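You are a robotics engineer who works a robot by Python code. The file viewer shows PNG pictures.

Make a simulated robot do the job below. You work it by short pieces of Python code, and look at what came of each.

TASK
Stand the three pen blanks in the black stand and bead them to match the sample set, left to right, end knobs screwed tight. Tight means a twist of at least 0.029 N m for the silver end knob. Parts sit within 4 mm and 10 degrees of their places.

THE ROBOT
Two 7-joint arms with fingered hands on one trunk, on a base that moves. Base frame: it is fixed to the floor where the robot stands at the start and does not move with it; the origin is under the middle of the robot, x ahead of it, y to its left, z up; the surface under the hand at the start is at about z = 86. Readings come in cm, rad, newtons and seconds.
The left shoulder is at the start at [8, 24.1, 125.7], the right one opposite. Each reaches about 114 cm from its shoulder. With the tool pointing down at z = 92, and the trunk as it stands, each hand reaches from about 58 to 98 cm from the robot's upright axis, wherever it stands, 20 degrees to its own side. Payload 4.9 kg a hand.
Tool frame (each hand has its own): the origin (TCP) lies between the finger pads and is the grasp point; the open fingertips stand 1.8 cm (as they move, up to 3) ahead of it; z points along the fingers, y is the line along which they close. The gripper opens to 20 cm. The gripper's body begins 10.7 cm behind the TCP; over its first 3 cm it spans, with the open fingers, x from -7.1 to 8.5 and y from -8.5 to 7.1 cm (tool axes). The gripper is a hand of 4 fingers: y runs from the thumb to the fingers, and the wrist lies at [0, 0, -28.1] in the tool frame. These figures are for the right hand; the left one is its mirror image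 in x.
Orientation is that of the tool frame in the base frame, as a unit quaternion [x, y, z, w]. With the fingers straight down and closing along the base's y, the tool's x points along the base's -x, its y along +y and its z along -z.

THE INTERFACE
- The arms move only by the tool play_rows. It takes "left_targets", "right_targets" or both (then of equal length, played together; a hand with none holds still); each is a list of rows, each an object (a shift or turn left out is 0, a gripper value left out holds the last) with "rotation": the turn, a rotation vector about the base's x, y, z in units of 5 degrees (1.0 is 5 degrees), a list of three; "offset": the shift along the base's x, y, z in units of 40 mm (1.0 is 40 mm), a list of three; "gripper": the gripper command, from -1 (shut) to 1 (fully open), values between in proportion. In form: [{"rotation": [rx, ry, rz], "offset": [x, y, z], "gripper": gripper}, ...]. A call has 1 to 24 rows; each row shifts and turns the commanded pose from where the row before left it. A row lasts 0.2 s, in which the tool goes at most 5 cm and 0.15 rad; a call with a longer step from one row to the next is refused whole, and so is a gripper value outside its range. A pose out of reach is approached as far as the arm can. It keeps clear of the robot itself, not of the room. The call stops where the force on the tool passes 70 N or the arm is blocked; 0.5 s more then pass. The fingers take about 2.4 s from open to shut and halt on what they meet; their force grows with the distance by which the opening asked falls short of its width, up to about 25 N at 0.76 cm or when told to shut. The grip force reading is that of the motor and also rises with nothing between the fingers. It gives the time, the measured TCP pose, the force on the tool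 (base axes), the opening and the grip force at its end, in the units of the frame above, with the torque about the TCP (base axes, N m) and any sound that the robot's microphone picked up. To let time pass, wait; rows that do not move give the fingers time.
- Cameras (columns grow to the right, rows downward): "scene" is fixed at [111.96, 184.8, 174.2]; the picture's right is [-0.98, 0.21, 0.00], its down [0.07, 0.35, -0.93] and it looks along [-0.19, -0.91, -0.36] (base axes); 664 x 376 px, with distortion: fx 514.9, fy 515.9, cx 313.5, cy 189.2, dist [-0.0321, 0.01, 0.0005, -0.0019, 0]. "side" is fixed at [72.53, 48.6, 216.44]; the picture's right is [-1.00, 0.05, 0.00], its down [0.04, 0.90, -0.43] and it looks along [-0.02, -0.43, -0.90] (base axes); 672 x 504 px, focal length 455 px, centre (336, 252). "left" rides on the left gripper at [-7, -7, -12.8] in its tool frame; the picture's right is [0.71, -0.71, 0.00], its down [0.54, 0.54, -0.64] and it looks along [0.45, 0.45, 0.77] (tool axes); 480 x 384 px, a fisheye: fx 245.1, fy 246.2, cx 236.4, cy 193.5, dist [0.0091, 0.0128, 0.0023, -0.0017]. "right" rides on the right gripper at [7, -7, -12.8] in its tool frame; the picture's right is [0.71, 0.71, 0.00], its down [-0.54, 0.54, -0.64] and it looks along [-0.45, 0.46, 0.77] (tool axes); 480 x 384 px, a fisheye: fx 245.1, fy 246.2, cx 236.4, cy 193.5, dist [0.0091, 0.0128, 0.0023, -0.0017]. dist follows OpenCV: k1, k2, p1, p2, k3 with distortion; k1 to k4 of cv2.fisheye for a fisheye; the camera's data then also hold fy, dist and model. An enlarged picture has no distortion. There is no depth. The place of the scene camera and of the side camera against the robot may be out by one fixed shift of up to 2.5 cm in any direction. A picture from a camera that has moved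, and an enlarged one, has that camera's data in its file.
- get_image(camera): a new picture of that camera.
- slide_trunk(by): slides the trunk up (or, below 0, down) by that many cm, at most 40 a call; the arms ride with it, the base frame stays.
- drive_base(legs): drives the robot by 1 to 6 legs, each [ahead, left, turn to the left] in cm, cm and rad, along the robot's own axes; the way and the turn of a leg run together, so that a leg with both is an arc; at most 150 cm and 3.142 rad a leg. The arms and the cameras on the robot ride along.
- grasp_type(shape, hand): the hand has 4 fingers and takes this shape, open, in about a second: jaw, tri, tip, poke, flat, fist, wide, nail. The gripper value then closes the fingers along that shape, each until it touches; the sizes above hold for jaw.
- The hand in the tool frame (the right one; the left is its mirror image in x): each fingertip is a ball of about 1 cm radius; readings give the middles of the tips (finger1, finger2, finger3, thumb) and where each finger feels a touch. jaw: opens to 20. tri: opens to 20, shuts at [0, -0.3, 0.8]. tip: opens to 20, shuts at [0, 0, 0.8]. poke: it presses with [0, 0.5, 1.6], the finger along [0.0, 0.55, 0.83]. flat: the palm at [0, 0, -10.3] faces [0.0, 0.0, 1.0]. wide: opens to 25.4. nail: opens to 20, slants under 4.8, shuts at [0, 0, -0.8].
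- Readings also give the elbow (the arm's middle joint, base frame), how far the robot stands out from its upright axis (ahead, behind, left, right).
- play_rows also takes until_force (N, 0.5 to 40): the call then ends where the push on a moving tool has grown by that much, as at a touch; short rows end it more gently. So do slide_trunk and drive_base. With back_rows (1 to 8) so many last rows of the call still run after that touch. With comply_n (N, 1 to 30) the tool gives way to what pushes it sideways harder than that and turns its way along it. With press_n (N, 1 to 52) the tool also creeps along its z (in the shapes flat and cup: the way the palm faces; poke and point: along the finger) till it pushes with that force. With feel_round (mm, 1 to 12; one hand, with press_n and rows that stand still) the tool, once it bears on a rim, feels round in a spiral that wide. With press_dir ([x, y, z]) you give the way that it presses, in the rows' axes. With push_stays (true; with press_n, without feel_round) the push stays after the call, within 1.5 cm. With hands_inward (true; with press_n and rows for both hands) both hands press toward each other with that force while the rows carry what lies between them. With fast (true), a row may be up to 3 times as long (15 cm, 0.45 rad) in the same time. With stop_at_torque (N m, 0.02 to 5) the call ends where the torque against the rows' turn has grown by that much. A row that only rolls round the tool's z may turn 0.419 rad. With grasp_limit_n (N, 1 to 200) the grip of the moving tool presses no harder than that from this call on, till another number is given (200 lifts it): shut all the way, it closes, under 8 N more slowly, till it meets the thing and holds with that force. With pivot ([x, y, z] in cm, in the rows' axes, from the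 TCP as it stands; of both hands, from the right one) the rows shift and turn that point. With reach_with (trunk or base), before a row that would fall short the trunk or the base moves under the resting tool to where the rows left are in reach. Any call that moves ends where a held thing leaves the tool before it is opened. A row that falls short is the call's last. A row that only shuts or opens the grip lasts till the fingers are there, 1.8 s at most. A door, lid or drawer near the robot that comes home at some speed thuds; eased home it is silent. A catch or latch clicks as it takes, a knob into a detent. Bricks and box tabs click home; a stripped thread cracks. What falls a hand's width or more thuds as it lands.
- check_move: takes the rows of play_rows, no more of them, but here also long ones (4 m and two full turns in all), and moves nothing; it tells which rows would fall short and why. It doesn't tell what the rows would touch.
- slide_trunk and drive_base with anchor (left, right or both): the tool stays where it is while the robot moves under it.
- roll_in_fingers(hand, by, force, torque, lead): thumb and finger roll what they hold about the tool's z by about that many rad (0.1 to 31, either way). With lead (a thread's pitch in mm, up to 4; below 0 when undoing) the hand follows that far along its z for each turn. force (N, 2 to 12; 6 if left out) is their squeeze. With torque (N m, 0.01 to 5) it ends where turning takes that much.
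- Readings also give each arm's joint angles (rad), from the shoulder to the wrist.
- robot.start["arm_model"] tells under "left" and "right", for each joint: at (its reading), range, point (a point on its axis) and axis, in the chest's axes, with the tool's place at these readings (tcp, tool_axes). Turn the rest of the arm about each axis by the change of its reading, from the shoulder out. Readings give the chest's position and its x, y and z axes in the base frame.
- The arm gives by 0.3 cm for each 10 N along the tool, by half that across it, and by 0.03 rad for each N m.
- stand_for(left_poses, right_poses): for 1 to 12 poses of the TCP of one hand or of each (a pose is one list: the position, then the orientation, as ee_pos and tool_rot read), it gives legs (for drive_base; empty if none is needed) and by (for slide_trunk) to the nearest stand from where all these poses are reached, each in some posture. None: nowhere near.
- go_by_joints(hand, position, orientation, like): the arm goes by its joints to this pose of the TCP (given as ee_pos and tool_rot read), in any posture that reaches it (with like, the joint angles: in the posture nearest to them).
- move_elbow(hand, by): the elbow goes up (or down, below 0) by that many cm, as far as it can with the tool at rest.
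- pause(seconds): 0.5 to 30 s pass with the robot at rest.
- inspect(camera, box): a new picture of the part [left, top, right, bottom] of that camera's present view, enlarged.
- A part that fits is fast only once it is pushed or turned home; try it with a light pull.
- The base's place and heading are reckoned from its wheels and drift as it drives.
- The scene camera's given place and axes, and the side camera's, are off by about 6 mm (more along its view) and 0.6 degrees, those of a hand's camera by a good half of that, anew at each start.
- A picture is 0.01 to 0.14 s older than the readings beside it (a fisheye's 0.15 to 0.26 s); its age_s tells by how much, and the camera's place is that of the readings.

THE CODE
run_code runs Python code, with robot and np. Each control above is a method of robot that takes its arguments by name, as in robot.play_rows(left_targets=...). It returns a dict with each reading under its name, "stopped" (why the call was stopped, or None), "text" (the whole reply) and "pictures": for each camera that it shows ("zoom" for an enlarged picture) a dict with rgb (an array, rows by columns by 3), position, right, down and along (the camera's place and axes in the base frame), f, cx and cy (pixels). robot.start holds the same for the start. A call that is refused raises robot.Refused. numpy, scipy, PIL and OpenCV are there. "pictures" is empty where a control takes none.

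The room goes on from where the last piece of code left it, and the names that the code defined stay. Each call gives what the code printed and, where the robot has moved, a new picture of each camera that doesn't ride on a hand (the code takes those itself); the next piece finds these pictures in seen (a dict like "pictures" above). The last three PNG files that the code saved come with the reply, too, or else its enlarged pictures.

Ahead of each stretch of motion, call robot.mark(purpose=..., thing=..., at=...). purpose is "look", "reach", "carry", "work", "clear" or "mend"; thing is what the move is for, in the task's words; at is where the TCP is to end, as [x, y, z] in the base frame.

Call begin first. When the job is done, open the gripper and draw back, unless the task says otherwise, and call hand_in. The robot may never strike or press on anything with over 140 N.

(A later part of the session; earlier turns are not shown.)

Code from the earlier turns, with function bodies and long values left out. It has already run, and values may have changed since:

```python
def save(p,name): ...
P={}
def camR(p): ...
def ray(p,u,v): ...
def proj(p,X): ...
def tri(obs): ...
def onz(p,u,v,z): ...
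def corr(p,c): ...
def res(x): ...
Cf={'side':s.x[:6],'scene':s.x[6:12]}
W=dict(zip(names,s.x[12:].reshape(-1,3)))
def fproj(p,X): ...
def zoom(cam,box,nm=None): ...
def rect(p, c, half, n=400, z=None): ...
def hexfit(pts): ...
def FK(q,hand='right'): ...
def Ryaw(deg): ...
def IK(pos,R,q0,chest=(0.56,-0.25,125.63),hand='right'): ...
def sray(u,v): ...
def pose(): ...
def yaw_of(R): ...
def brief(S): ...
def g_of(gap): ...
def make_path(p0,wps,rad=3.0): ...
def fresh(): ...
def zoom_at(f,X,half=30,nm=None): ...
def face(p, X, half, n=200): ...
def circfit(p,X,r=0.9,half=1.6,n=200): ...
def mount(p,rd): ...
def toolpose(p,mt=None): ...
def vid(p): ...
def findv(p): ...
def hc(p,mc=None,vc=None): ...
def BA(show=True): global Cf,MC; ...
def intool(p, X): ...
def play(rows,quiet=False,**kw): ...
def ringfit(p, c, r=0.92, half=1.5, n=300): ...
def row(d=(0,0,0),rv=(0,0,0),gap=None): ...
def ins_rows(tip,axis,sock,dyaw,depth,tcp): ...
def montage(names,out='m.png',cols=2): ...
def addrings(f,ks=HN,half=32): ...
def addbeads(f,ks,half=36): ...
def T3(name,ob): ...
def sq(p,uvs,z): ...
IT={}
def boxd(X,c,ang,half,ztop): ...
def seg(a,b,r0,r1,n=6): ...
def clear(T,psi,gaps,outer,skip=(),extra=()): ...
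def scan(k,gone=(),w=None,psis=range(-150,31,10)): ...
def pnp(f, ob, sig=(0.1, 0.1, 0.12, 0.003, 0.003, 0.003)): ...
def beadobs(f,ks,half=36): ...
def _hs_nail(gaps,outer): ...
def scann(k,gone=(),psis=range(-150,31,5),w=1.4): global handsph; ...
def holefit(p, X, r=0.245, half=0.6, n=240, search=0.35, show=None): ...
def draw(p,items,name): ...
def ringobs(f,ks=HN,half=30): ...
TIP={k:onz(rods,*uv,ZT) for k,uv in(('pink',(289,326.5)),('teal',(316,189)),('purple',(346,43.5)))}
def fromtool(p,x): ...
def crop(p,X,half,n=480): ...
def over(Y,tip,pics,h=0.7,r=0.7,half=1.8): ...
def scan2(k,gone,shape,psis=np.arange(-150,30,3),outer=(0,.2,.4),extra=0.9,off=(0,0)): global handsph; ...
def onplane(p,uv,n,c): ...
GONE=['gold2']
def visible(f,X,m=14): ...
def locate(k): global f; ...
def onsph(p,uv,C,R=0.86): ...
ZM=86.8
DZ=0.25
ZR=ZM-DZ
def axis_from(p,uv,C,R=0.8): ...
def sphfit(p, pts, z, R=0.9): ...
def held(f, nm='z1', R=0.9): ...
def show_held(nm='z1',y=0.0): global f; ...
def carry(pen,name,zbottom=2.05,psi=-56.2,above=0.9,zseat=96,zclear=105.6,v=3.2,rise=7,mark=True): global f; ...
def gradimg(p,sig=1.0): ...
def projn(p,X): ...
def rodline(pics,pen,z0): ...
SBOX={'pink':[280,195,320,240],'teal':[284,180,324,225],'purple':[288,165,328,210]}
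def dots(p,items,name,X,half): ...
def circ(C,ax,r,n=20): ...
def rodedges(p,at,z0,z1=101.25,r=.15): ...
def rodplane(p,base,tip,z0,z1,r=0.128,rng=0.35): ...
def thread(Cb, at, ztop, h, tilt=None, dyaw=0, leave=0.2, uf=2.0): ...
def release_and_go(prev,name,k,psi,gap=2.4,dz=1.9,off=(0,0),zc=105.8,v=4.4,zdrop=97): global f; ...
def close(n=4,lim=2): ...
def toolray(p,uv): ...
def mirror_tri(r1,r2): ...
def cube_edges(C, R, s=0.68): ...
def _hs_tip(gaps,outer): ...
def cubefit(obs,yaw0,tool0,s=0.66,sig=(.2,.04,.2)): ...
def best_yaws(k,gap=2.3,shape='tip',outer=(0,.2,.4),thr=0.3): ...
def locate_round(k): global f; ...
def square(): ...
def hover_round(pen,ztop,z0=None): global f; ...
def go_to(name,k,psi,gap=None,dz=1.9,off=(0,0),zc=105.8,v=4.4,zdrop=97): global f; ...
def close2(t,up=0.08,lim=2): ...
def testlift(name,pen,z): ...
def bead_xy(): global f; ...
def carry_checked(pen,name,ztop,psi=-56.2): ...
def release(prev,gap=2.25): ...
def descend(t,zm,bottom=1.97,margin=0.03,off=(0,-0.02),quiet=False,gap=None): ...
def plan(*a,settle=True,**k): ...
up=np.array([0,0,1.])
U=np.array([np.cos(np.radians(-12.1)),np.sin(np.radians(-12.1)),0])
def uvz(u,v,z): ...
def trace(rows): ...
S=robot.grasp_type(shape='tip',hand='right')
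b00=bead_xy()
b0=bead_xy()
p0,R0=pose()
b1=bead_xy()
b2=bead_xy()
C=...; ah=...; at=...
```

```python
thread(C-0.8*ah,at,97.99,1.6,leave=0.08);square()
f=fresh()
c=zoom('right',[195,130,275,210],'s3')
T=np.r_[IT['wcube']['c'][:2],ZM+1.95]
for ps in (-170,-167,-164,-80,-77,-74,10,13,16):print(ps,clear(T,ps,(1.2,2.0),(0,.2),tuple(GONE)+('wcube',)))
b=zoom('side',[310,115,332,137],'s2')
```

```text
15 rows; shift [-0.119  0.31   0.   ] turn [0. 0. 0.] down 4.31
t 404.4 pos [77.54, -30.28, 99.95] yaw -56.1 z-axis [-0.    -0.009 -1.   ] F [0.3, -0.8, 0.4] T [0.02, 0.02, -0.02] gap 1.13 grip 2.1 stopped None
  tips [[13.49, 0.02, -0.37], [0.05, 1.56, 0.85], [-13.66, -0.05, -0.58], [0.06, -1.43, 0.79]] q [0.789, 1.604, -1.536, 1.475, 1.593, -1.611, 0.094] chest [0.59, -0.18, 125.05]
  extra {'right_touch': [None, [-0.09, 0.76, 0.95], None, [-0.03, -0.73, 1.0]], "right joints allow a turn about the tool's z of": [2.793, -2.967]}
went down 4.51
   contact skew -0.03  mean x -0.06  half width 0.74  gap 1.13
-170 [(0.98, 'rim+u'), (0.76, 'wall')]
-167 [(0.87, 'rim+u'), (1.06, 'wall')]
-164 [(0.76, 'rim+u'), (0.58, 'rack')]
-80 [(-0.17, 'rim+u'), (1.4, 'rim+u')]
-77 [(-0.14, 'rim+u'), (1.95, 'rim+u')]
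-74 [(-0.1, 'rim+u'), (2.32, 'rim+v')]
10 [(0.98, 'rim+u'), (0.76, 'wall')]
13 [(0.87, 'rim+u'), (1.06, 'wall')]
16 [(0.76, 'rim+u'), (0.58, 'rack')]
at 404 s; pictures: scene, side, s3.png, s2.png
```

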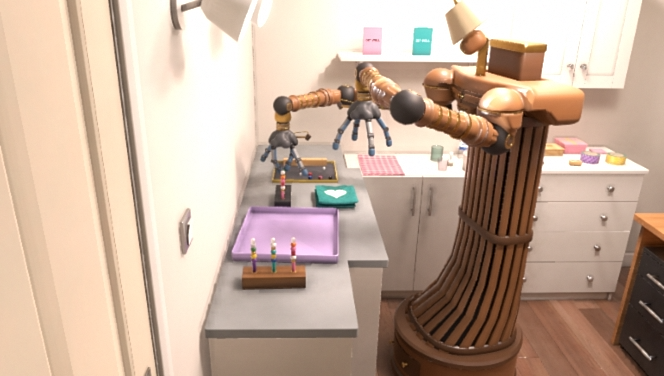

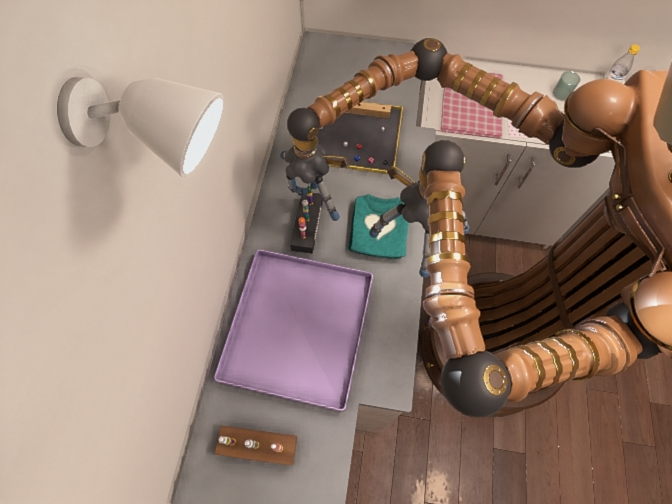

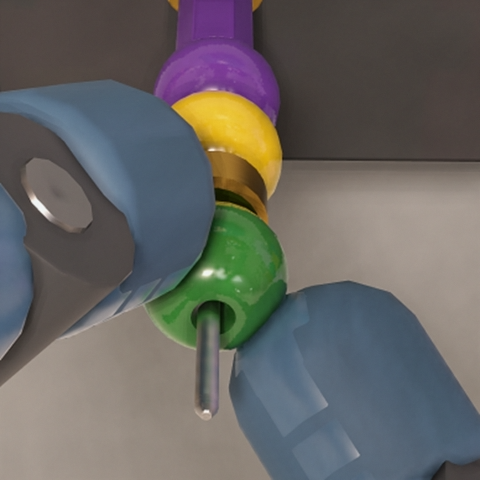

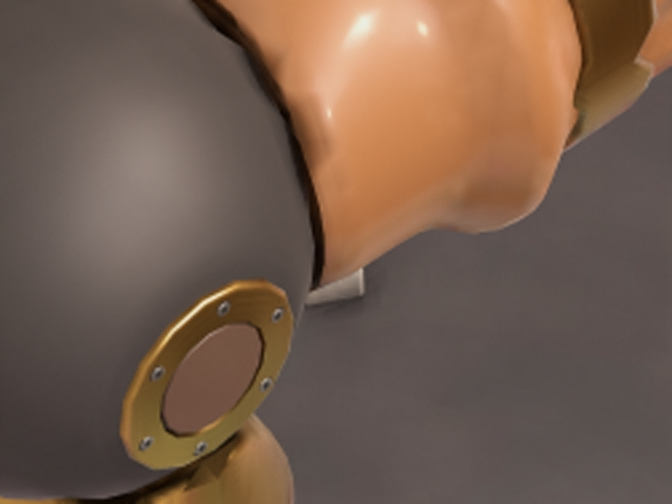

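```python
release('green round bead',gap=2.2)
k='wcube';T=np.r_[IT[k]['c'][:2],ZR+1.95]
robot.mark(purpose='reach',thing='white cube bead',at=T.tolist())
p0,R0=pose()
rows=plan([(p0[0],p0[1],106.5),uvz(82.4,-38,104.8),(T[0],T[1],97.5),T+[0,0,2.1]],Ryaw(13),v=4.0,rad=2.6,turn=(0.12,0.66),v0=0.8,v1=0.5)
tr=trace(rows);cl=[clear(p+[0,0,DZ],y,(2.2,),(0,),tuple(GONE)+(k,)) for p,y in tr]
print([(float(round(p[2],1)),round(y),c[1][0]) for (p,y),c in zip(tr,cl)])
if min(c[1][0] for c in cl)>0.9:
    play(rows);t,zm=locate('wcube')
```

```text
[(101.4, -56, 7.15), (104.2, -56, 7.15), (106.3, -52, 6.51), (106.2, -45, 5.32), (106.0, -37, 4.36), (105.8, -29, 3.63), (105.6, -22, 3.15), (105.4, -14, 2.93), (105.1, -6, 2.97), (104.9, 1, 3.27), (104.1, 9, 3.53), (102.4, 13, 3.21), (100.2, 13, 2.24), (97.7, 13, 1.32), (94.2, 13, 1.06), (91.8, 13, 1.06), (90.6, 13, 1.06), (90.6, 13, 1.06)]
t 409.9 pos [73.68, -64.84, 90.5] yaw 12.6 z-axis [-0.     0.004 -1.   ] F [0.4, -0.3, 0.1] T [0.02, -0.02, 0.02] gap 2.14 grip 0.0 stopped None
  tips [[14.68, 0.07, -1.32], [0.0, 2.16, 0.84], [-14.54, 0.02, -1.28], [0.02, -2.11, 0.84]] q [1.101, 1.47, -1.56, 1.134, 1.475, -1.532, -1.759] chest [0.63, -0.25, 125.29]
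  extra {"right joints allow a turn about the tool's z of": [4.712, -1.222]}
skip red 0.8621057084742134 0.02632534193836151
view [0. 0. 0.] [0. 0. 0.] rms nan
moved [-0.232 -0.247  0.   ] 1.0823512873396721
in tool [ 0.548 -0.436  2.509] mat at tool z 4.16
at 410 s; pictures: scene, side, d1.png
```

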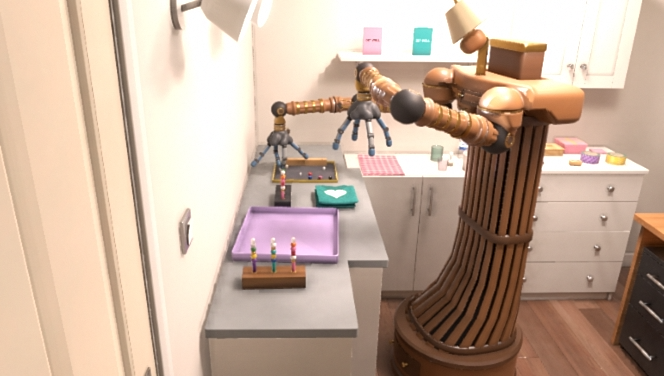

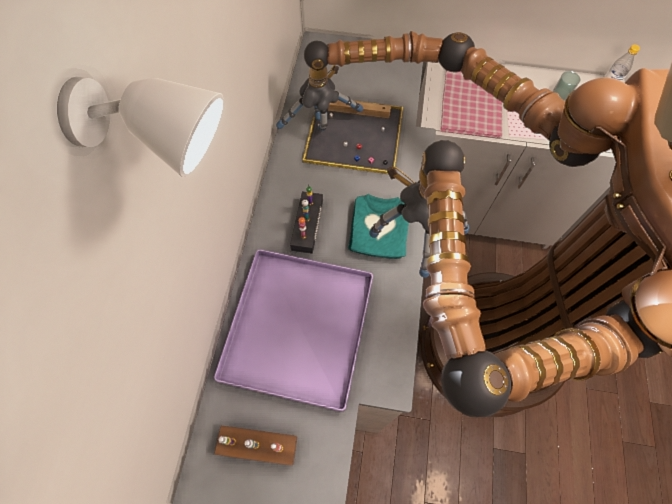

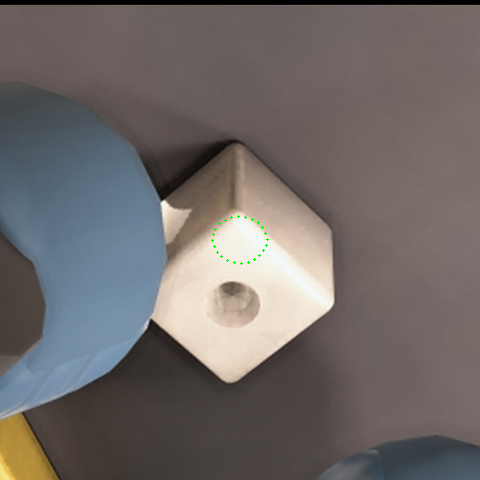

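```python
d1=P['d1'];X=onz(d1,233,304,88.2);print(X,IT['wcube']['c'],intool(f,X))
A,B,C_=[onz(d1,*uv,88.15) for uv in [(237,208),(335,302),(231,385)]]
print(np.degrees(np.arctan2(*(B-A)[1::-1])),np.degrees(np.arctan2(*(C_-B)[1::-1])),np.degrees(np.arctan2(*(C_-A)[1::-1]))+45,np.linalg.norm(A-B),np.linalg.norm(C_-B))
t=intool(f,X)
```

```text
[ 73.79  -64.611  88.2  ] [ 73.594 -64.908  87.53 ] [0.012 0.    2.511]
99.88953151318397 11.91125013522738 100.5130514541232 1.345290779842183 1.3642666424601666
at 410 s; pictures: none, as the robot has not moved
```

```python
IT['wcube']['c'][:2]=X[:2]
descend(t,4.16,margin=0.05)
f=fresh();X0=np.r_[X[:2],88.2];p=zoom_at(f,X0,30);P['d1']=crop(hc(p),fromtool(f,[0,0,0.35]),1.6);save(P['d1'],'d1.png')
```

```text
t 411.6 pos [73.67, -64.75, 88.38] yaw 12.6 z-axis [-0.     0.004 -1.   ] F [0.8, 0.2, 0.5] T [0.04, 0.0, 0.0] gap 2.13 grip 0.0 stopped None
  tips [[14.68, 0.07, -1.32], [0.03, 2.06, 0.8], [-14.54, 0.02, -1.28], [0.02, -2.11, 0.84]] q [1.1, 1.442, -1.567, 1.126, 1.454, -1.515, -1.765] chest [0.64, -0.24, 125.29]
  extra {'right_touch': [None, [0.1, 1.87, 2.03], None, None], "right joints allow a turn about the tool's z of": [4.712, -1.222]}
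at 412 s; pictures: scene, side, d1.png
```

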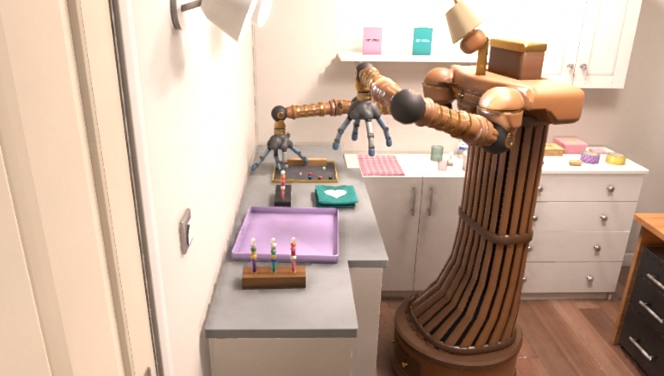

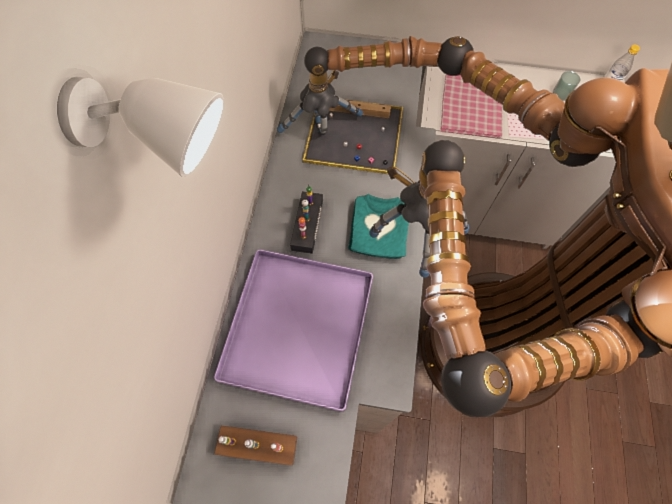

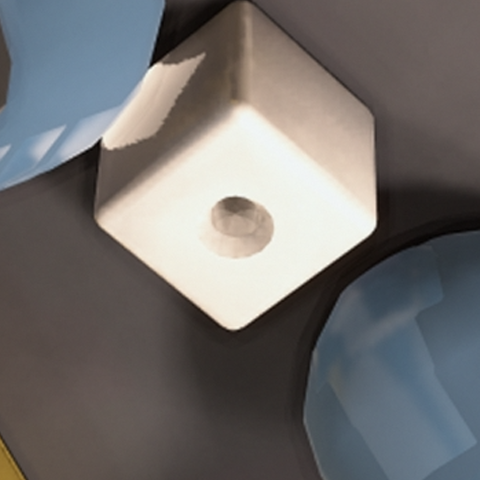

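```python
d1=P['d1'];zt=fromtool(f,[0,0,0.32])[2];t=intool(f,onz(d1,236,228,zt));print(t)
close2(t,up=0.1,lim=2.5)
robot.mark(purpose='carry',thing='white cube bead',at=[float(TIP['purple'][0]),float(TIP['purple'][1]),101.3])
play([row([0,0,0.15]),row([0,0,0.2]),row([0,0,0.1])]);square()
f=fresh();p=zoom_at(f,fromtool(f,[0,0,0.6]),30);P['d1']=crop(hc(p),fromtool(f,[0,0,0.7]),1.6);save(P['d1'],'d1.png')
```

```text
[ 0.069 -0.104  0.32 ]
t 412.7 pos [73.49, -64.9, 88.43] yaw 12.6 z-axis [-0.     0.004 -1.   ] F [-0.1, -0.3, 1.4] T [0.01, 0.0, -0.02] gap 0.85 grip 2.4 stopped None
  tips [[13.96, 0.05, -0.84], [0.07, 1.32, 0.83], [-13.86, 0.02, -0.7], [-0.02, -1.46, 0.83]] q [1.101, 1.442, -1.567, 1.127, 1.454, -1.515, -1.763] chest [0.64, -0.25, 125.29]
  extra {'left_mean force': [0.27, -0.14, -0.36], 'right_mean force': [-0.35, 0.12, 0.36], 'right_touch': [None, [0.0, 0.77, 1.11], None, [0.04, -0.71, 0.79]], "right joints allow a turn about the tool's z of": [4.712, -1.222]}
   contact skew -0.02  mean x 0.02  half width 0.74  gap 0.85
t 413.6 pos [73.6, -64.94, 89.08] yaw 12.6 z-axis [ 0.002  0.004 -1.   ] F [-0.6, -0.6, 0.2] T [0.02, 0.0, -0.01] gap 0.75 grip 2.5 stopped None
  tips [[13.48, -0.02, -0.5], [0.07, 1.32, 0.83], [-13.61, 0.07, -0.39], [-0.03, -1.57, 0.89]] q [1.103, 1.447, -1.562, 1.129, 1.456, -1.52, -1.765] chest [0.64, -0.24, 125.29]
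  extra {'right_touch': [None, [0.02, 0.73, 0.88], None, [0.0, -0.9, 0.87]], "right joints allow a turn about the tool's z of": [4.712, -1.222]}
   contact skew 0.01  mean x 0.01  half width 0.81  gap 0.75
at 414 s; pictures: scene, side, d1.png
```

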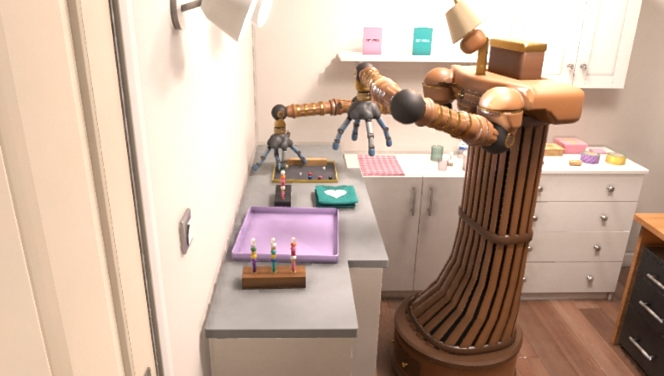

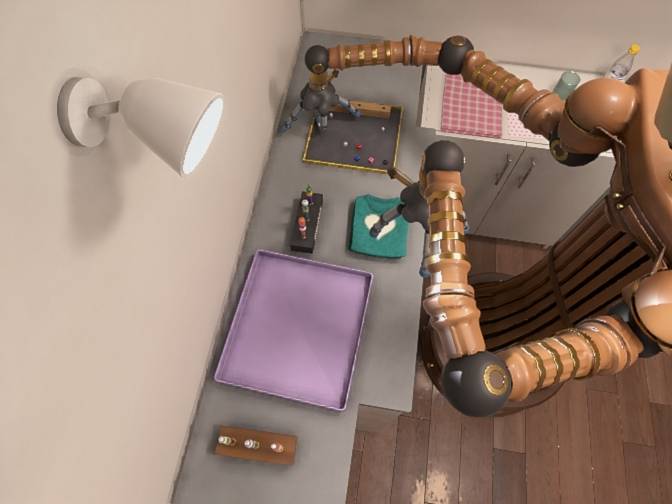

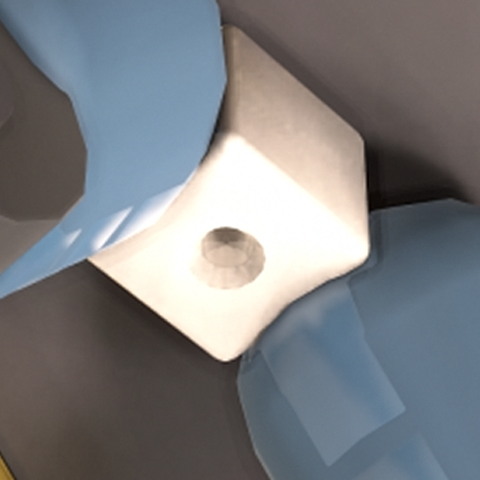

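```python
GONE.append('wcube')
ps0=corr(zoom('side',SBOX['purple']),Cf['side']);pc0=corr(zoom('scene',[272,165,298,191]),Cf['scene'])
T=np.array([*TIP['purple'][:2],101.25+0.95+2.05]);p0,R0=pose()
rows=plan([(p0[0],p0[1],96.5),uvz(82.4,-38,105.4),(T[0],T[1],105.5),T],Ryaw(-11.2),v=3.3,rad=3,turn=(0.42,0.9),v0=0.4,v1=0.5)
cl=[clear(p+[0,0,DZ],y,(1.0,),(0,),tuple(GONE))[1][0] for p,y in trace(rows)];print(len(rows),cl)
if min(cl)>0.95:
    play(rows);square()
    f=fresh();pnp(f,ringobs(f))
    ph=hc(zoom('right',[195,120,275,210]));ps=corr(zoom('side',SBOX['purple']),Cf['side']);pc=corr(zoom('scene',[272,160,298,186]),Cf['scene'])
    X=fromtool(f,[0,0,0.5]);print(X)
    P['o0']=crop(ph,X-[0,0,1.2],2.2);P['o1']=crop(ps,X-[0,0,1.2],2.6);P['o2']=crop(pc,X-[0,0,1.2],3.2)
    dots(ps0,[([TIP['purple']],(255,0,0))],'o3',TIP['purple'],2.6)
    montage(['o0','o1','o2','o3'])
```

```text
18 [1.01, 1.01, 1.04, 1.42, 2.11, 2.83, 3.55, 3.85, 3.66, 3.4, 3.19, 3.03, 2.92, 2.86, 2.86, 2.86, 2.86, 2.86]
t 417.4 pos [77.55, -30.07, 104.19] yaw -10.7 z-axis [-0.006  0.001 -1.   ] F [-0.2, -0.2, -0.4] T [-0.03, -0.03, 0.02] gap 0.73 grip 2.7 stopped None
  tips [[13.48, -0.02, -0.5], [0.07, 1.32, 0.83], [-13.61, 0.07, -0.39], [-0.03, -1.57, 0.89]] q [0.78, 1.627, -1.471, 1.452, 1.614, -1.677, -0.707] chest [0.73, -0.16, 125.29]
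  extra {'right_touch': [None, [-0.1, 0.71, 0.93], None, [0.04, -0.7, 0.89]], "right joints allow a turn about the tool's z of": [3.665, -2.269]}
   contact skew -0.07  mean x -0.03  half width 0.70  gap 0.73
view [ 0.059 -0.257  0.179] [-1.93  -2.589  0.398] rms 0.32
[ 77.777 -30.259 103.953]
at 417 s; pictures: scene, side, m.png
```

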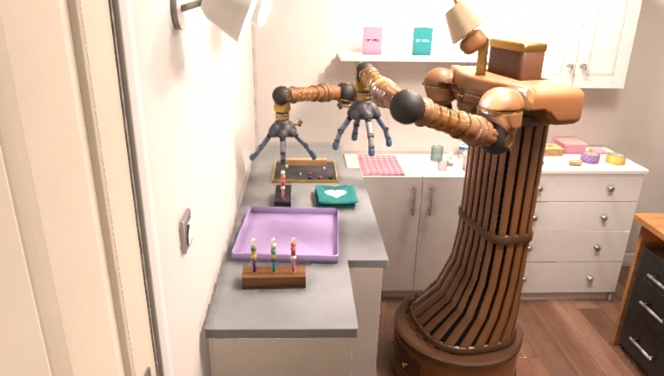

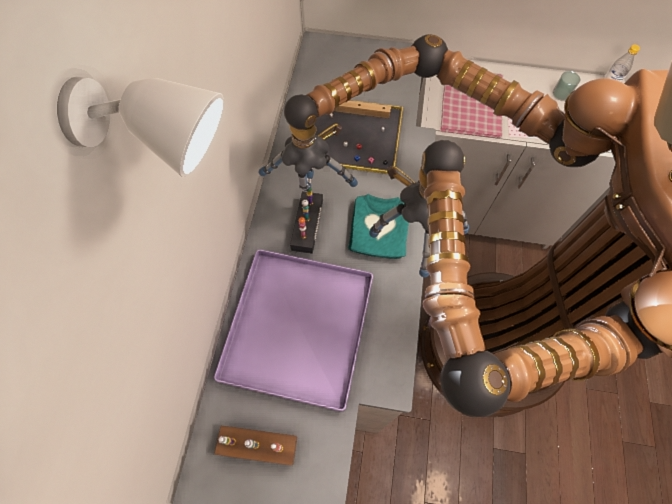

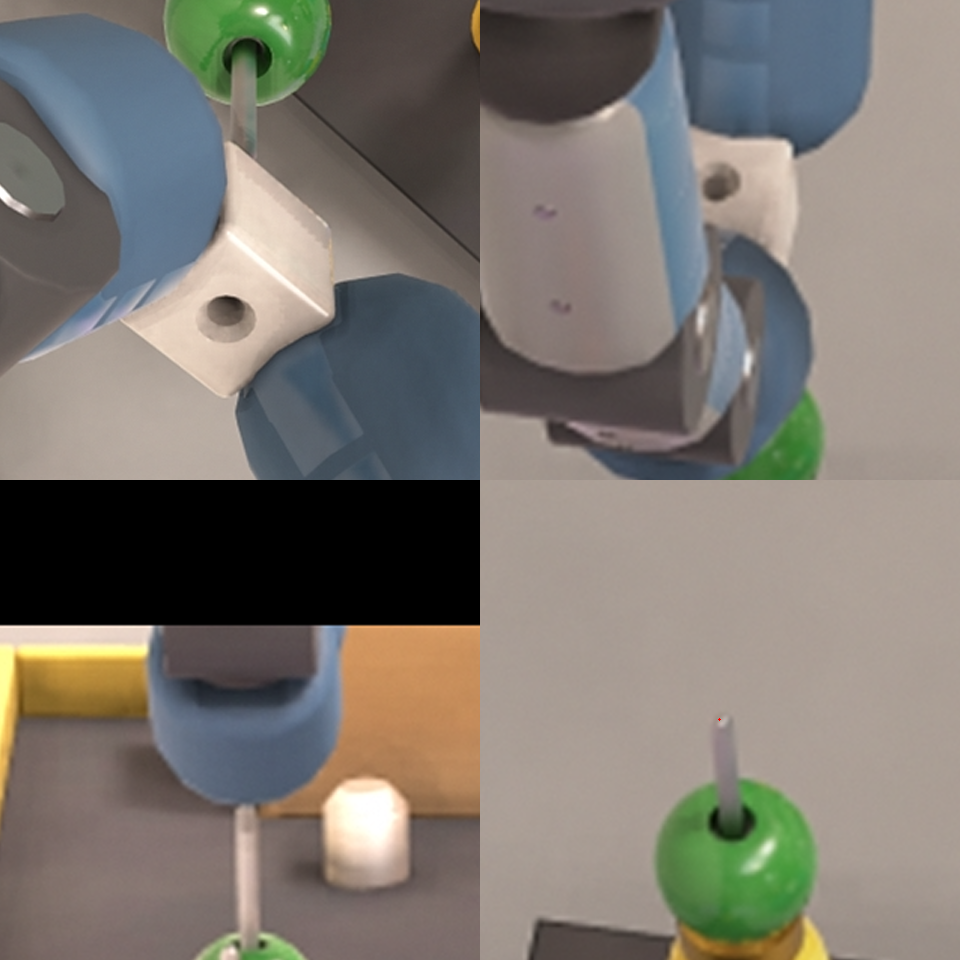

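```python
H,e=tri([(P['o0'],226,318),(P['o1'],240,182)]);print(H,e,intool(f,H))
o0=P['o0']
Cc,Rc=cubefit([(o0,'h',(226,318)),(P['o1'],'h',(240,182)),(o0,(-1,-1,1),(231,233)),(o0,(-1,1,1),(333,318)),(o0,(1,1,1),(227,398)),(o0,(-1,-1,-1),(231,143)),(o0,(-1,1,-1),(331,231))],-11,intool(f,H)+[0,0,.7])
ztop=99.59
at0=rodline([(ph,100.9),(ps0,101.1)],'purple',ztop+0.3);mid=at0(100.4);b=W['h_purple'];at=lambda z:b+(mid-b)*(z-b[2])/(mid[2]-b[2])
print(at(101.5),at0(101.5),TIP['purple'],onz(P['o3'],721-480,720-480,101.45))
dots(ph,[(circ(H,up,.245),(0,255,0)),(rodedges(ph,at,ztop+.3,r=.128),(0,0,255)),(circ(at(ztop),up,.245,12),(255,255,0)),([Cc+Rc.apply(np.array([a,b_,c])*.66) for a in(1,-1) for b_ in(1,-1) for c in (1,-1)],(255,0,0))],'o2',H-[0,0,1.8],2.3)
save(P['o2'],'o2.png')
```

```text
[ 77.786 -30.284 103.879] [np.float64(0.08325491937864239), np.float64(0.08325491937866664)] [-0.014 -0.023  0.574]
cube [ 77.835 -30.315 103.213] tool [-0.071 -0.043  1.24 ] yaw -12.7 axis [0.001 0.04  0.999] rms 2.44
[ 77.744 -30.274 101.5  ] [ 77.737 -30.294 101.5  ] [ 77.759 -30.36  101.5  ] [ 77.751 -30.393 101.45 ]
at 417 s; pictures: o2.png
```

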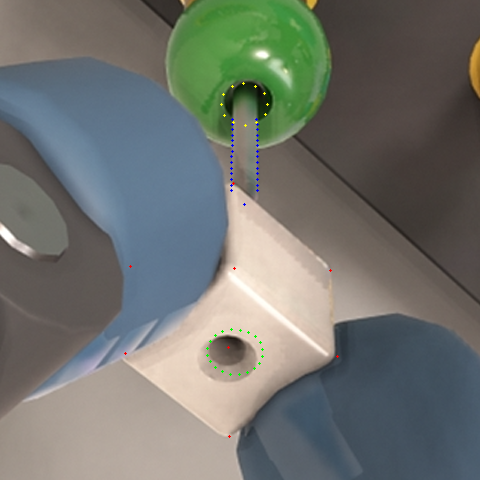

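```python
def vplane(p,u,v):
    o,d=ray(p,u,v);n=np.cross(d,[0,0,1.]);n/=np.linalg.norm(n);return n[:2],n@o
n1,c1=vplane(o0,226,318);n2,c2=vplane(P['o1'],240,182)
Hxy=np.linalg.solve(np.array([n1,n2]),[c1,c2]);print(Hxy,n1,n2)
for p,uv in((o0,(226,318)),(P['o1'],(240,182))):
    o,d=ray(p,*uv);s=np.linalg.norm(Hxy-o[:2])/np.linalg.norm(d[:2]);print((o+s*d)[2])
Cc2,Rc2=cubefit([(o0,'h',(226,318)),(o0,(-1,-1,1),(231,233)),(o0,(-1,1,1),(333,318)),(o0,(1,1,1),(227,398)),(o0,(-1,-1,-1),(231,143)),(o0,(-1,1,-1),(331,231))],-11,np.array([0,-0.03,1.2]),sig=(.2,.04,.2))
print(Cc2+Rc2.apply([0,0,.7]),Cc2-Rc2.apply([0,0,.7]))
```

```text
[ 77.728 -30.399] [ 0.52  -0.854] [-0.998 -0.066]
104.10795770330314
103.62885355459282
cube [ 77.892 -30.295 103.14 ] tool [-0.123 -0.012  1.312] yaw -12.4 axis [0.026 0.034 0.999] rms 0.70
[ 77.91  -30.271 103.839] [ 77.874 -30.319 102.441]
at 417 s; pictures: none, as the robot has not moved
```

```python
Cb=at(101.5)-[-0.02,0.11,0]+[0,0,0.95]
thread(Cb,at,ztop,1.4,leave=0.12,uf=1.5);square()
f=fresh()
c=zoom('right',[195,130,275,210],'s3');b=zoom('side',[292,168,322,198],'s2');montage(['s3','s2'])
```

```text
10 rows; shift [-0.02  0.11  0.  ] turn [0. 0. 0.] down 2.74
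t 419.9 pos [77.64, -30.35, 101.47] yaw -11.0 z-axis [-0.002 -0.002 -1.   ] F [-0.7, -0.3, -0.5] T [-0.05, -0.02, -0.02] gap 0.86 grip 2.5 stopped None
  tips [[13.37, -0.01, -0.41], [0.01, 1.35, 0.86], [-13.61, 0.07, -0.39], [-0.03, -1.57, 0.89]] q [0.785, 1.606, -1.501, 1.464, 1.595, -1.642, -0.698] chest [0.56, -0.19, 124.99]
  extra {'right_touch': [None, [0.03, 0.63, 0.81], None, [-0.04, -0.76, 0.9]], "right joints allow a turn about the tool's z of": [3.665, -2.269]}
went down 2.72
   contact skew 0.04  mean x -0.01  half width 0.70  gap 0.86
at 420 s; pictures: scene, side, s3.png, s2.png, m.png
```

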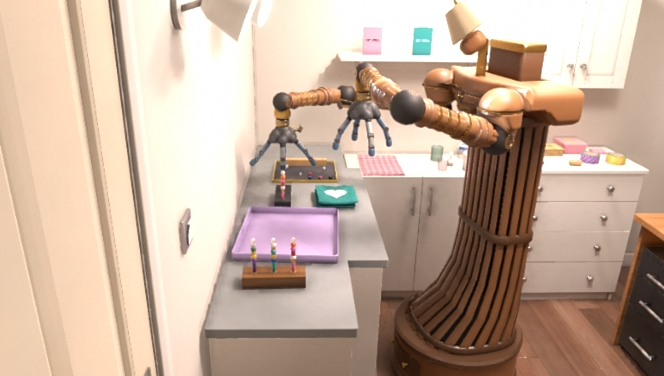

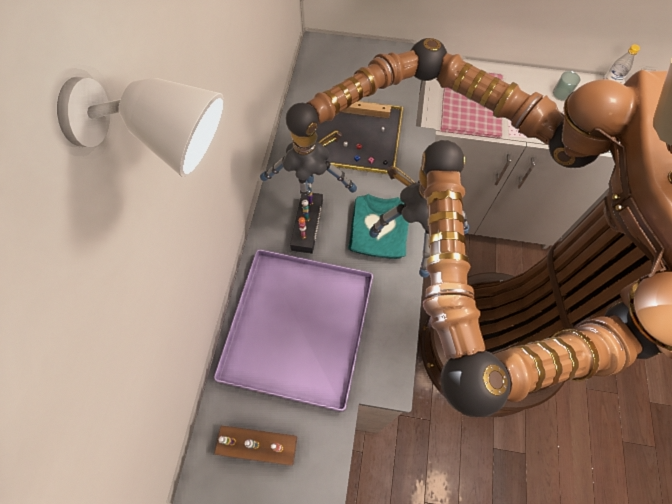

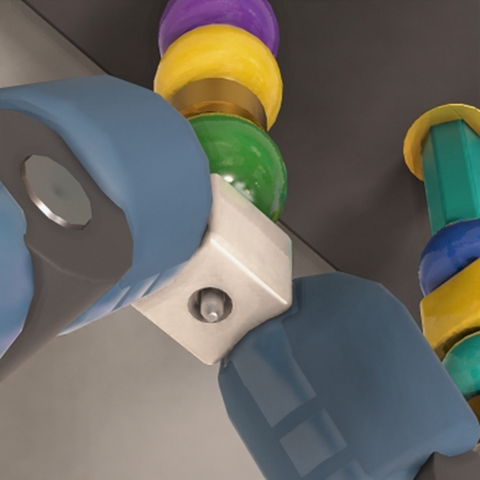

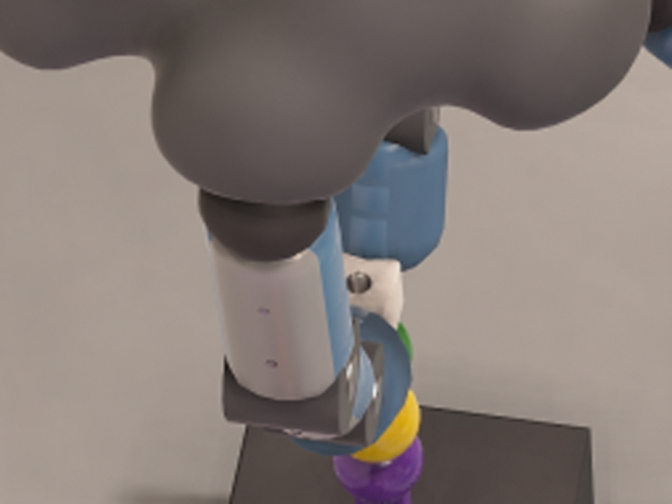

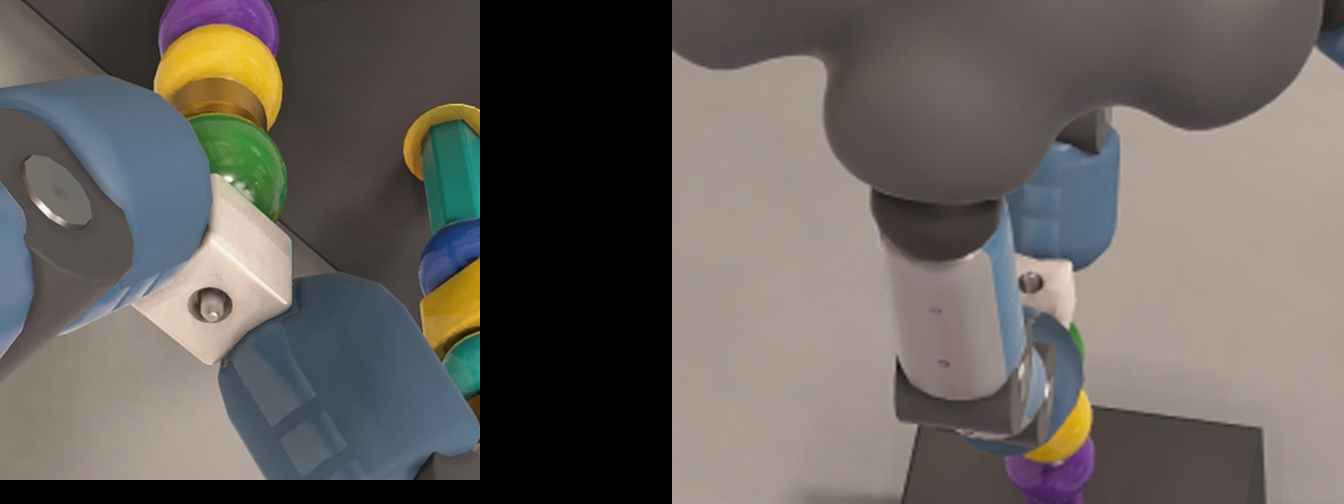

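```python
play([row([0,0,-0.12]),row([0,0,-0.09]),row([0,0,-0.06])],until_force=1.2)
f=fresh();c=zoom('right',[195,130,275,210],'s2')
p0,R0=pose()
robot.mark(purpose='clear',thing='white cube bead',at=[float(p0[0]),float(p0[1]),105.8])
play([row(gap=1.65),row(gap=2.2)])
f=fresh();c=zoom('right',[195,130,275,210],'s3');montage(['s2','s3'])
for k in('knobA','knobB','knobC'):best_yaws(k,2.2,thr=0.8)
```

```text
t 421.3 pos [77.66, -30.29, 101.38] yaw -11.0 z-axis [-0.002  0.    -1.   ] F [0.5, -0.7, 2.0] T [-0.01, 0.0, -0.01] gap 0.81 grip 2.2 stopped stopped in row 3 (right hand): the force on the tool changed by as much as was asked; the commanded pose now lies on the row's line, as far along as the tool got
  tips [[13.37, -0.01, -0.41], [-0.04, 1.41, 0.88], [-13.61, 0.07, -0.39], [-0.03, -1.57, 0.89]] q [0.785, 1.602, -1.503, 1.464, 1.592, -1.641, -0.698] chest [0.54, -0.19, 124.99]
  extra {'right_touch': [None, [-0.06, 0.64, 0.94], None, [-0.03, -0.79, 0.89]], "right joints allow a turn about the tool's z of": [3.665, -2.269], 'stopped in row 3 (right hand)': "the force on the tool changed by as much as was asked; the commanded pose now lies on the row's line, as far along as the tool got"}
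t 423.0 pos [77.66, -30.28, 101.34] yaw -11.0 z-axis [-0.002  0.    -1.   ] F [0.1, -0.6, 0.4] T [-0.02, -0.04, -0.02] gap 2.29 grip 0.1 stopped None
  tips [[14.5, 0.05, -1.33], [-0.03, 2.16, 0.79], [-14.18, 0.0, -0.94], [-0.04, -2.12, 0.81]] q [0.785, 1.602, -1.503, 1.464, 1.592, -1.641, -0.698] chest [0.55, -0.18, 124.99]
  extra {'left_mean force': [-0.11, 0.13, 0.04], 'right_mean force': [-0.21, -0.26, 0.22], "right joints allow a turn about the tool's z of": [3.665, -2.269]}
knobA [(-120, 0.95), (-117, 1.22), (-114, 1.36), (-111, 1.49), (-108, 1.63), (-105, 1.74), (-102, 1.79), (-99, 1.59), (-96, 1.37), (-93, 1.16), (-90, 0.95)]
  best (1.79, np.int64(-102), [(1.79, 'rack'), (3.73, 'rim-v')])
knobB [(12, 0.82), (15, 0.91)]
  best (0.91, np.int64(15), [(0.91, 'rack'), (1.04, 'knobC')])
knobC [(-132, 0.94)]
  best (0.94, np.int64(-132), [(0.94, 'red'), (0.96, 'rim+v')])
at 423 s; pictures: scene, side, s2.png, s3.png, m.png
```

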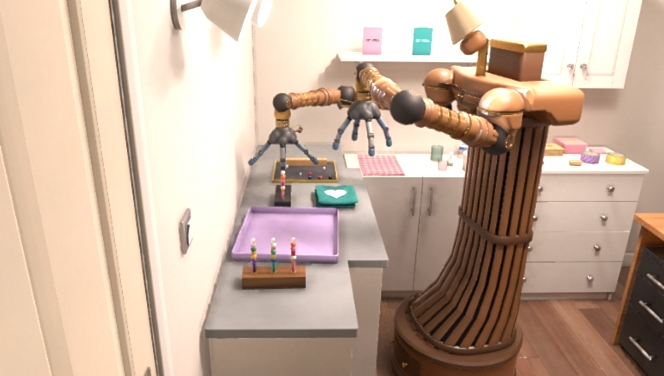

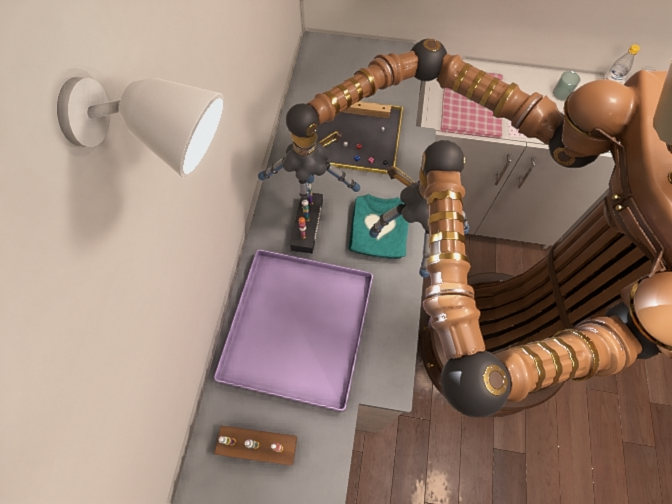

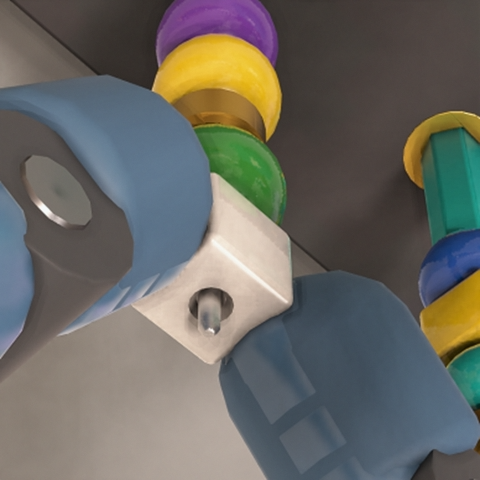

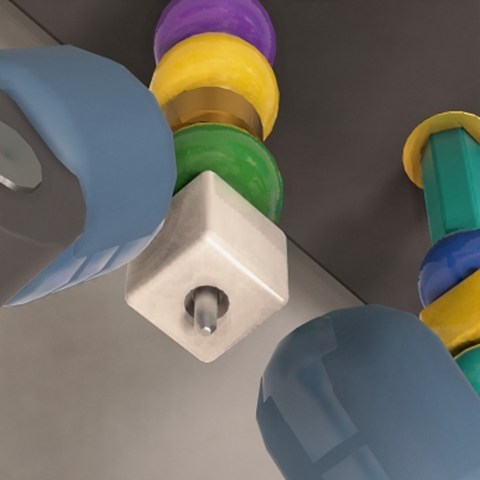

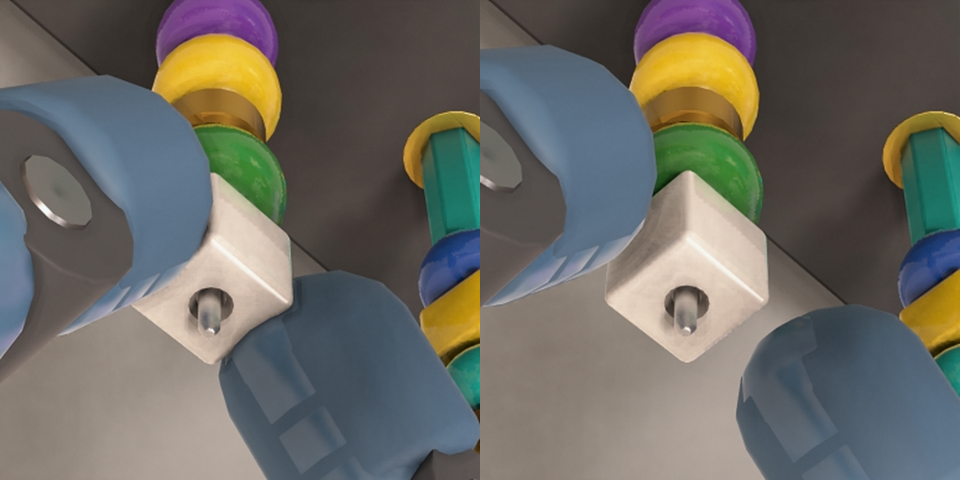

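```python
for k in('knobA','knobB','knobC'):
    o=scan2(k,GONE,'tip',psis=np.arange(-60,80,4),outer=(0,.2,.4),extra=0.8);print(k,[(int(x[1]),x[0]) for x in o if x[0]>0.3])
print('left',S['left_ee_pos'],S['left_fingertips'])
print(robot.start['arm_model']['right'] if False else [j['range'] for j in robot.start['arm_model']['right']['joints']] if 'joints' in robot.start['arm_model']['right'] else robot.start['arm_model']['right'].keys())
r=robot.get_image(camera='right');print([k for k in r.keys()]);print(r['text'][:600])
p0,R0=pose()
for pen,ps in(('pink',120),('pink',128),('teal',120),('purple',110)):
    d=np.r_[TIP[pen][:2],104.3]-p0
    print(pen,ps,robot.check_move(right_targets=[row([0,0,5]),row(d-[0,0,5],[0,0,np.radians(ps-yaw_of(R0))])])['text'][:300])
```

```text
knobA [(60, 0.95), (64, 1.27), (68, 1.45), (72, 1.63), (76, 1.77)]
knobB [(-28, 0.63), (-24, 0.57), (-20, 0.53), (-16, 0.5), (-12, 0.49), (-8, 0.5), (-4, 0.53), (0, 0.57), (4, 0.64), (8, 0.72), (12, 0.82), (16, 0.86), (20, 0.32), (28, 0.36), (32, 0.63), (56, 0.39), (60, 0.62), (76, 0.37)]
knobC [(-48, 0.55), (-36, 0.39), (12, 0.4), (16, 0.69), (20, 0.32), (44, 0.57), (48, 0.94), (52, 0.54)]
left [49.65, -5.3, 116.67] [[-10.98, 0.06, 0.8], [-0.04, 11.07, 0.85], [10.99, 0.04, 0.72], [0.08, -10.87, 0.88]]
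dict_keys(['at', 'range', 'point', 'axis', 'slides', 'tcp', 'tool_axes'])
['stopped', 'text', 'taken', 'pictures']
taken
pink 120 every row is in reach
right fingertips at the last pose, as now bent (base frame): [[87.2, -30.7, 105.5], [78.2, -19.2, 103.4], [72.9, -5.9, 105.0], [81.8, -17.1, 103.4]]
pink 128 every row is in reach
right fingertips at the last pose, as now bent (base frame): [[88.9, -29.6, 105.5], [78.3, -19.5, 103.4], [71.2, -7.0, 105.0], [81.6, -16.9, 103.4]]
teal 120 every row is in reach
right fingertips at the last pose, as now bent (base frame): [[86.2, -37.1, 105.5], [77.1, -25.6, 103.4], [71.8, -12.3, 105.0], [80.8, -23.5, 103.4]]
purple 110 every row is in reach
right fingertips at the last pose, as now bent (base frame): [[82.8, -43.9, 105.5], [75.9, -31.0, 103.4], [73.0, -16.9, 105.0], [79.8, -29.6, 103.4]]
at 423 s; pictures: scene, side
```

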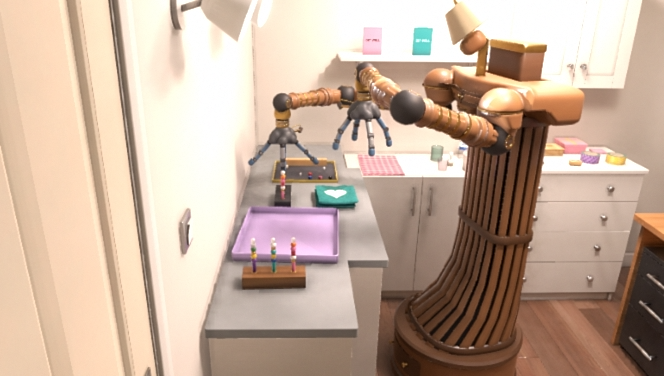

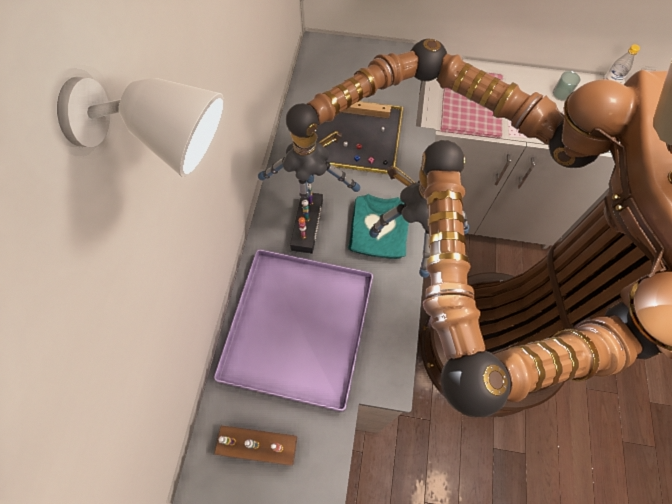

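```python
go_to('silver end knob','knobC',48,dz=1.9)
t,zm=locate('knobC')
```

```text
t 426.4 pos [64.96, -56.63, 90.22] yaw 48.1 z-axis [ 0.003  0.003 -1.   ] F [0.3, -0.8, -0.2] T [-0.02, 0.01, 0.0] gap 2.3 grip 0.1 stopped None
  tips [[14.65, 0.02, -1.31], [-0.03, 2.16, 0.79], [-14.6, 0.01, -1.3], [-0.04, -2.12, 0.81]] q [1.299, 1.436, -1.59, 1.62, 1.435, -1.552, -2.087] chest [0.55, -0.22, 125.81]
  extra {"right joints allow a turn about the tool's z of": [5.236, -0.873]}
view [-0.023 -0.042 -0.034] [-0.812  0.216  0.412] rms 0.05
moved [0.016 0.151 0.   ] 1.6974621862116661
in tool [0.003 0.025 1.99 ] mat at tool z 3.74
at 426 s; pictures: scene, side, d1.png
```

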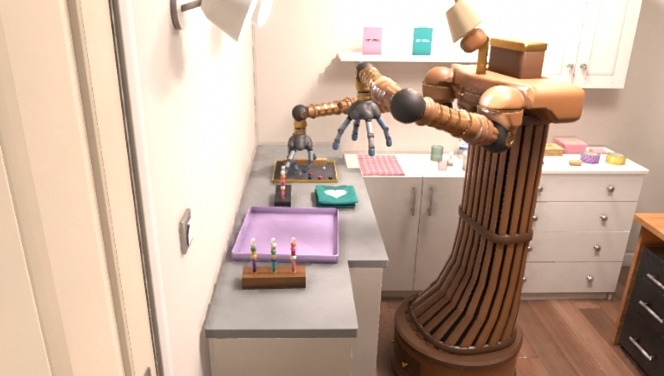

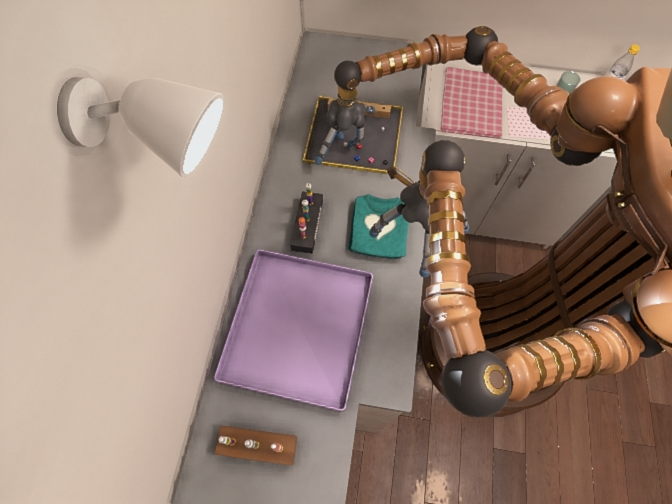

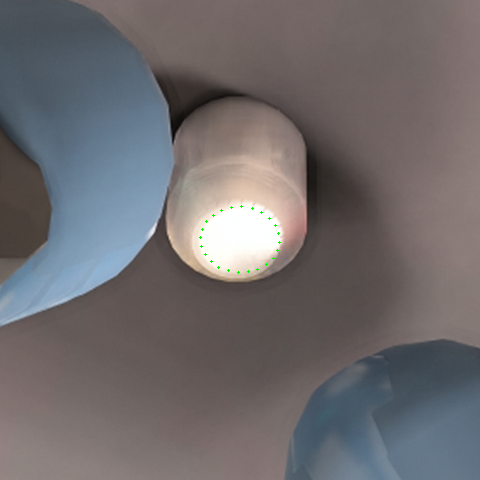

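```python
pk=hc(zoom_at(f,np.r_[IT['knobC']['c'][:2],87.6],24));psk=corr(zoom('side',[336,133,358,155]),Cf['side'])
X0=np.r_[IT['knobC']['c'][:2],87.6]
P['o0']=crop(pk,X0,1.3);P['o1']=crop(psk,X0,1.3)
pA=corr(zoom('side',[372,118,394,140]),Cf['side']);P['o2']=crop(pA,np.r_[IT['knobB']['c'][:2],87.6],1.3)
pB=corr(zoom('scene',[305,157,329,181]),Cf['scene']);P['o3']=crop(pB,np.r_[IT['knobB']['c'][:2],87.6],1.6)
montage(['o0','o1','o2','o3'])
```

```text
at 426 s; pictures: m.png
```

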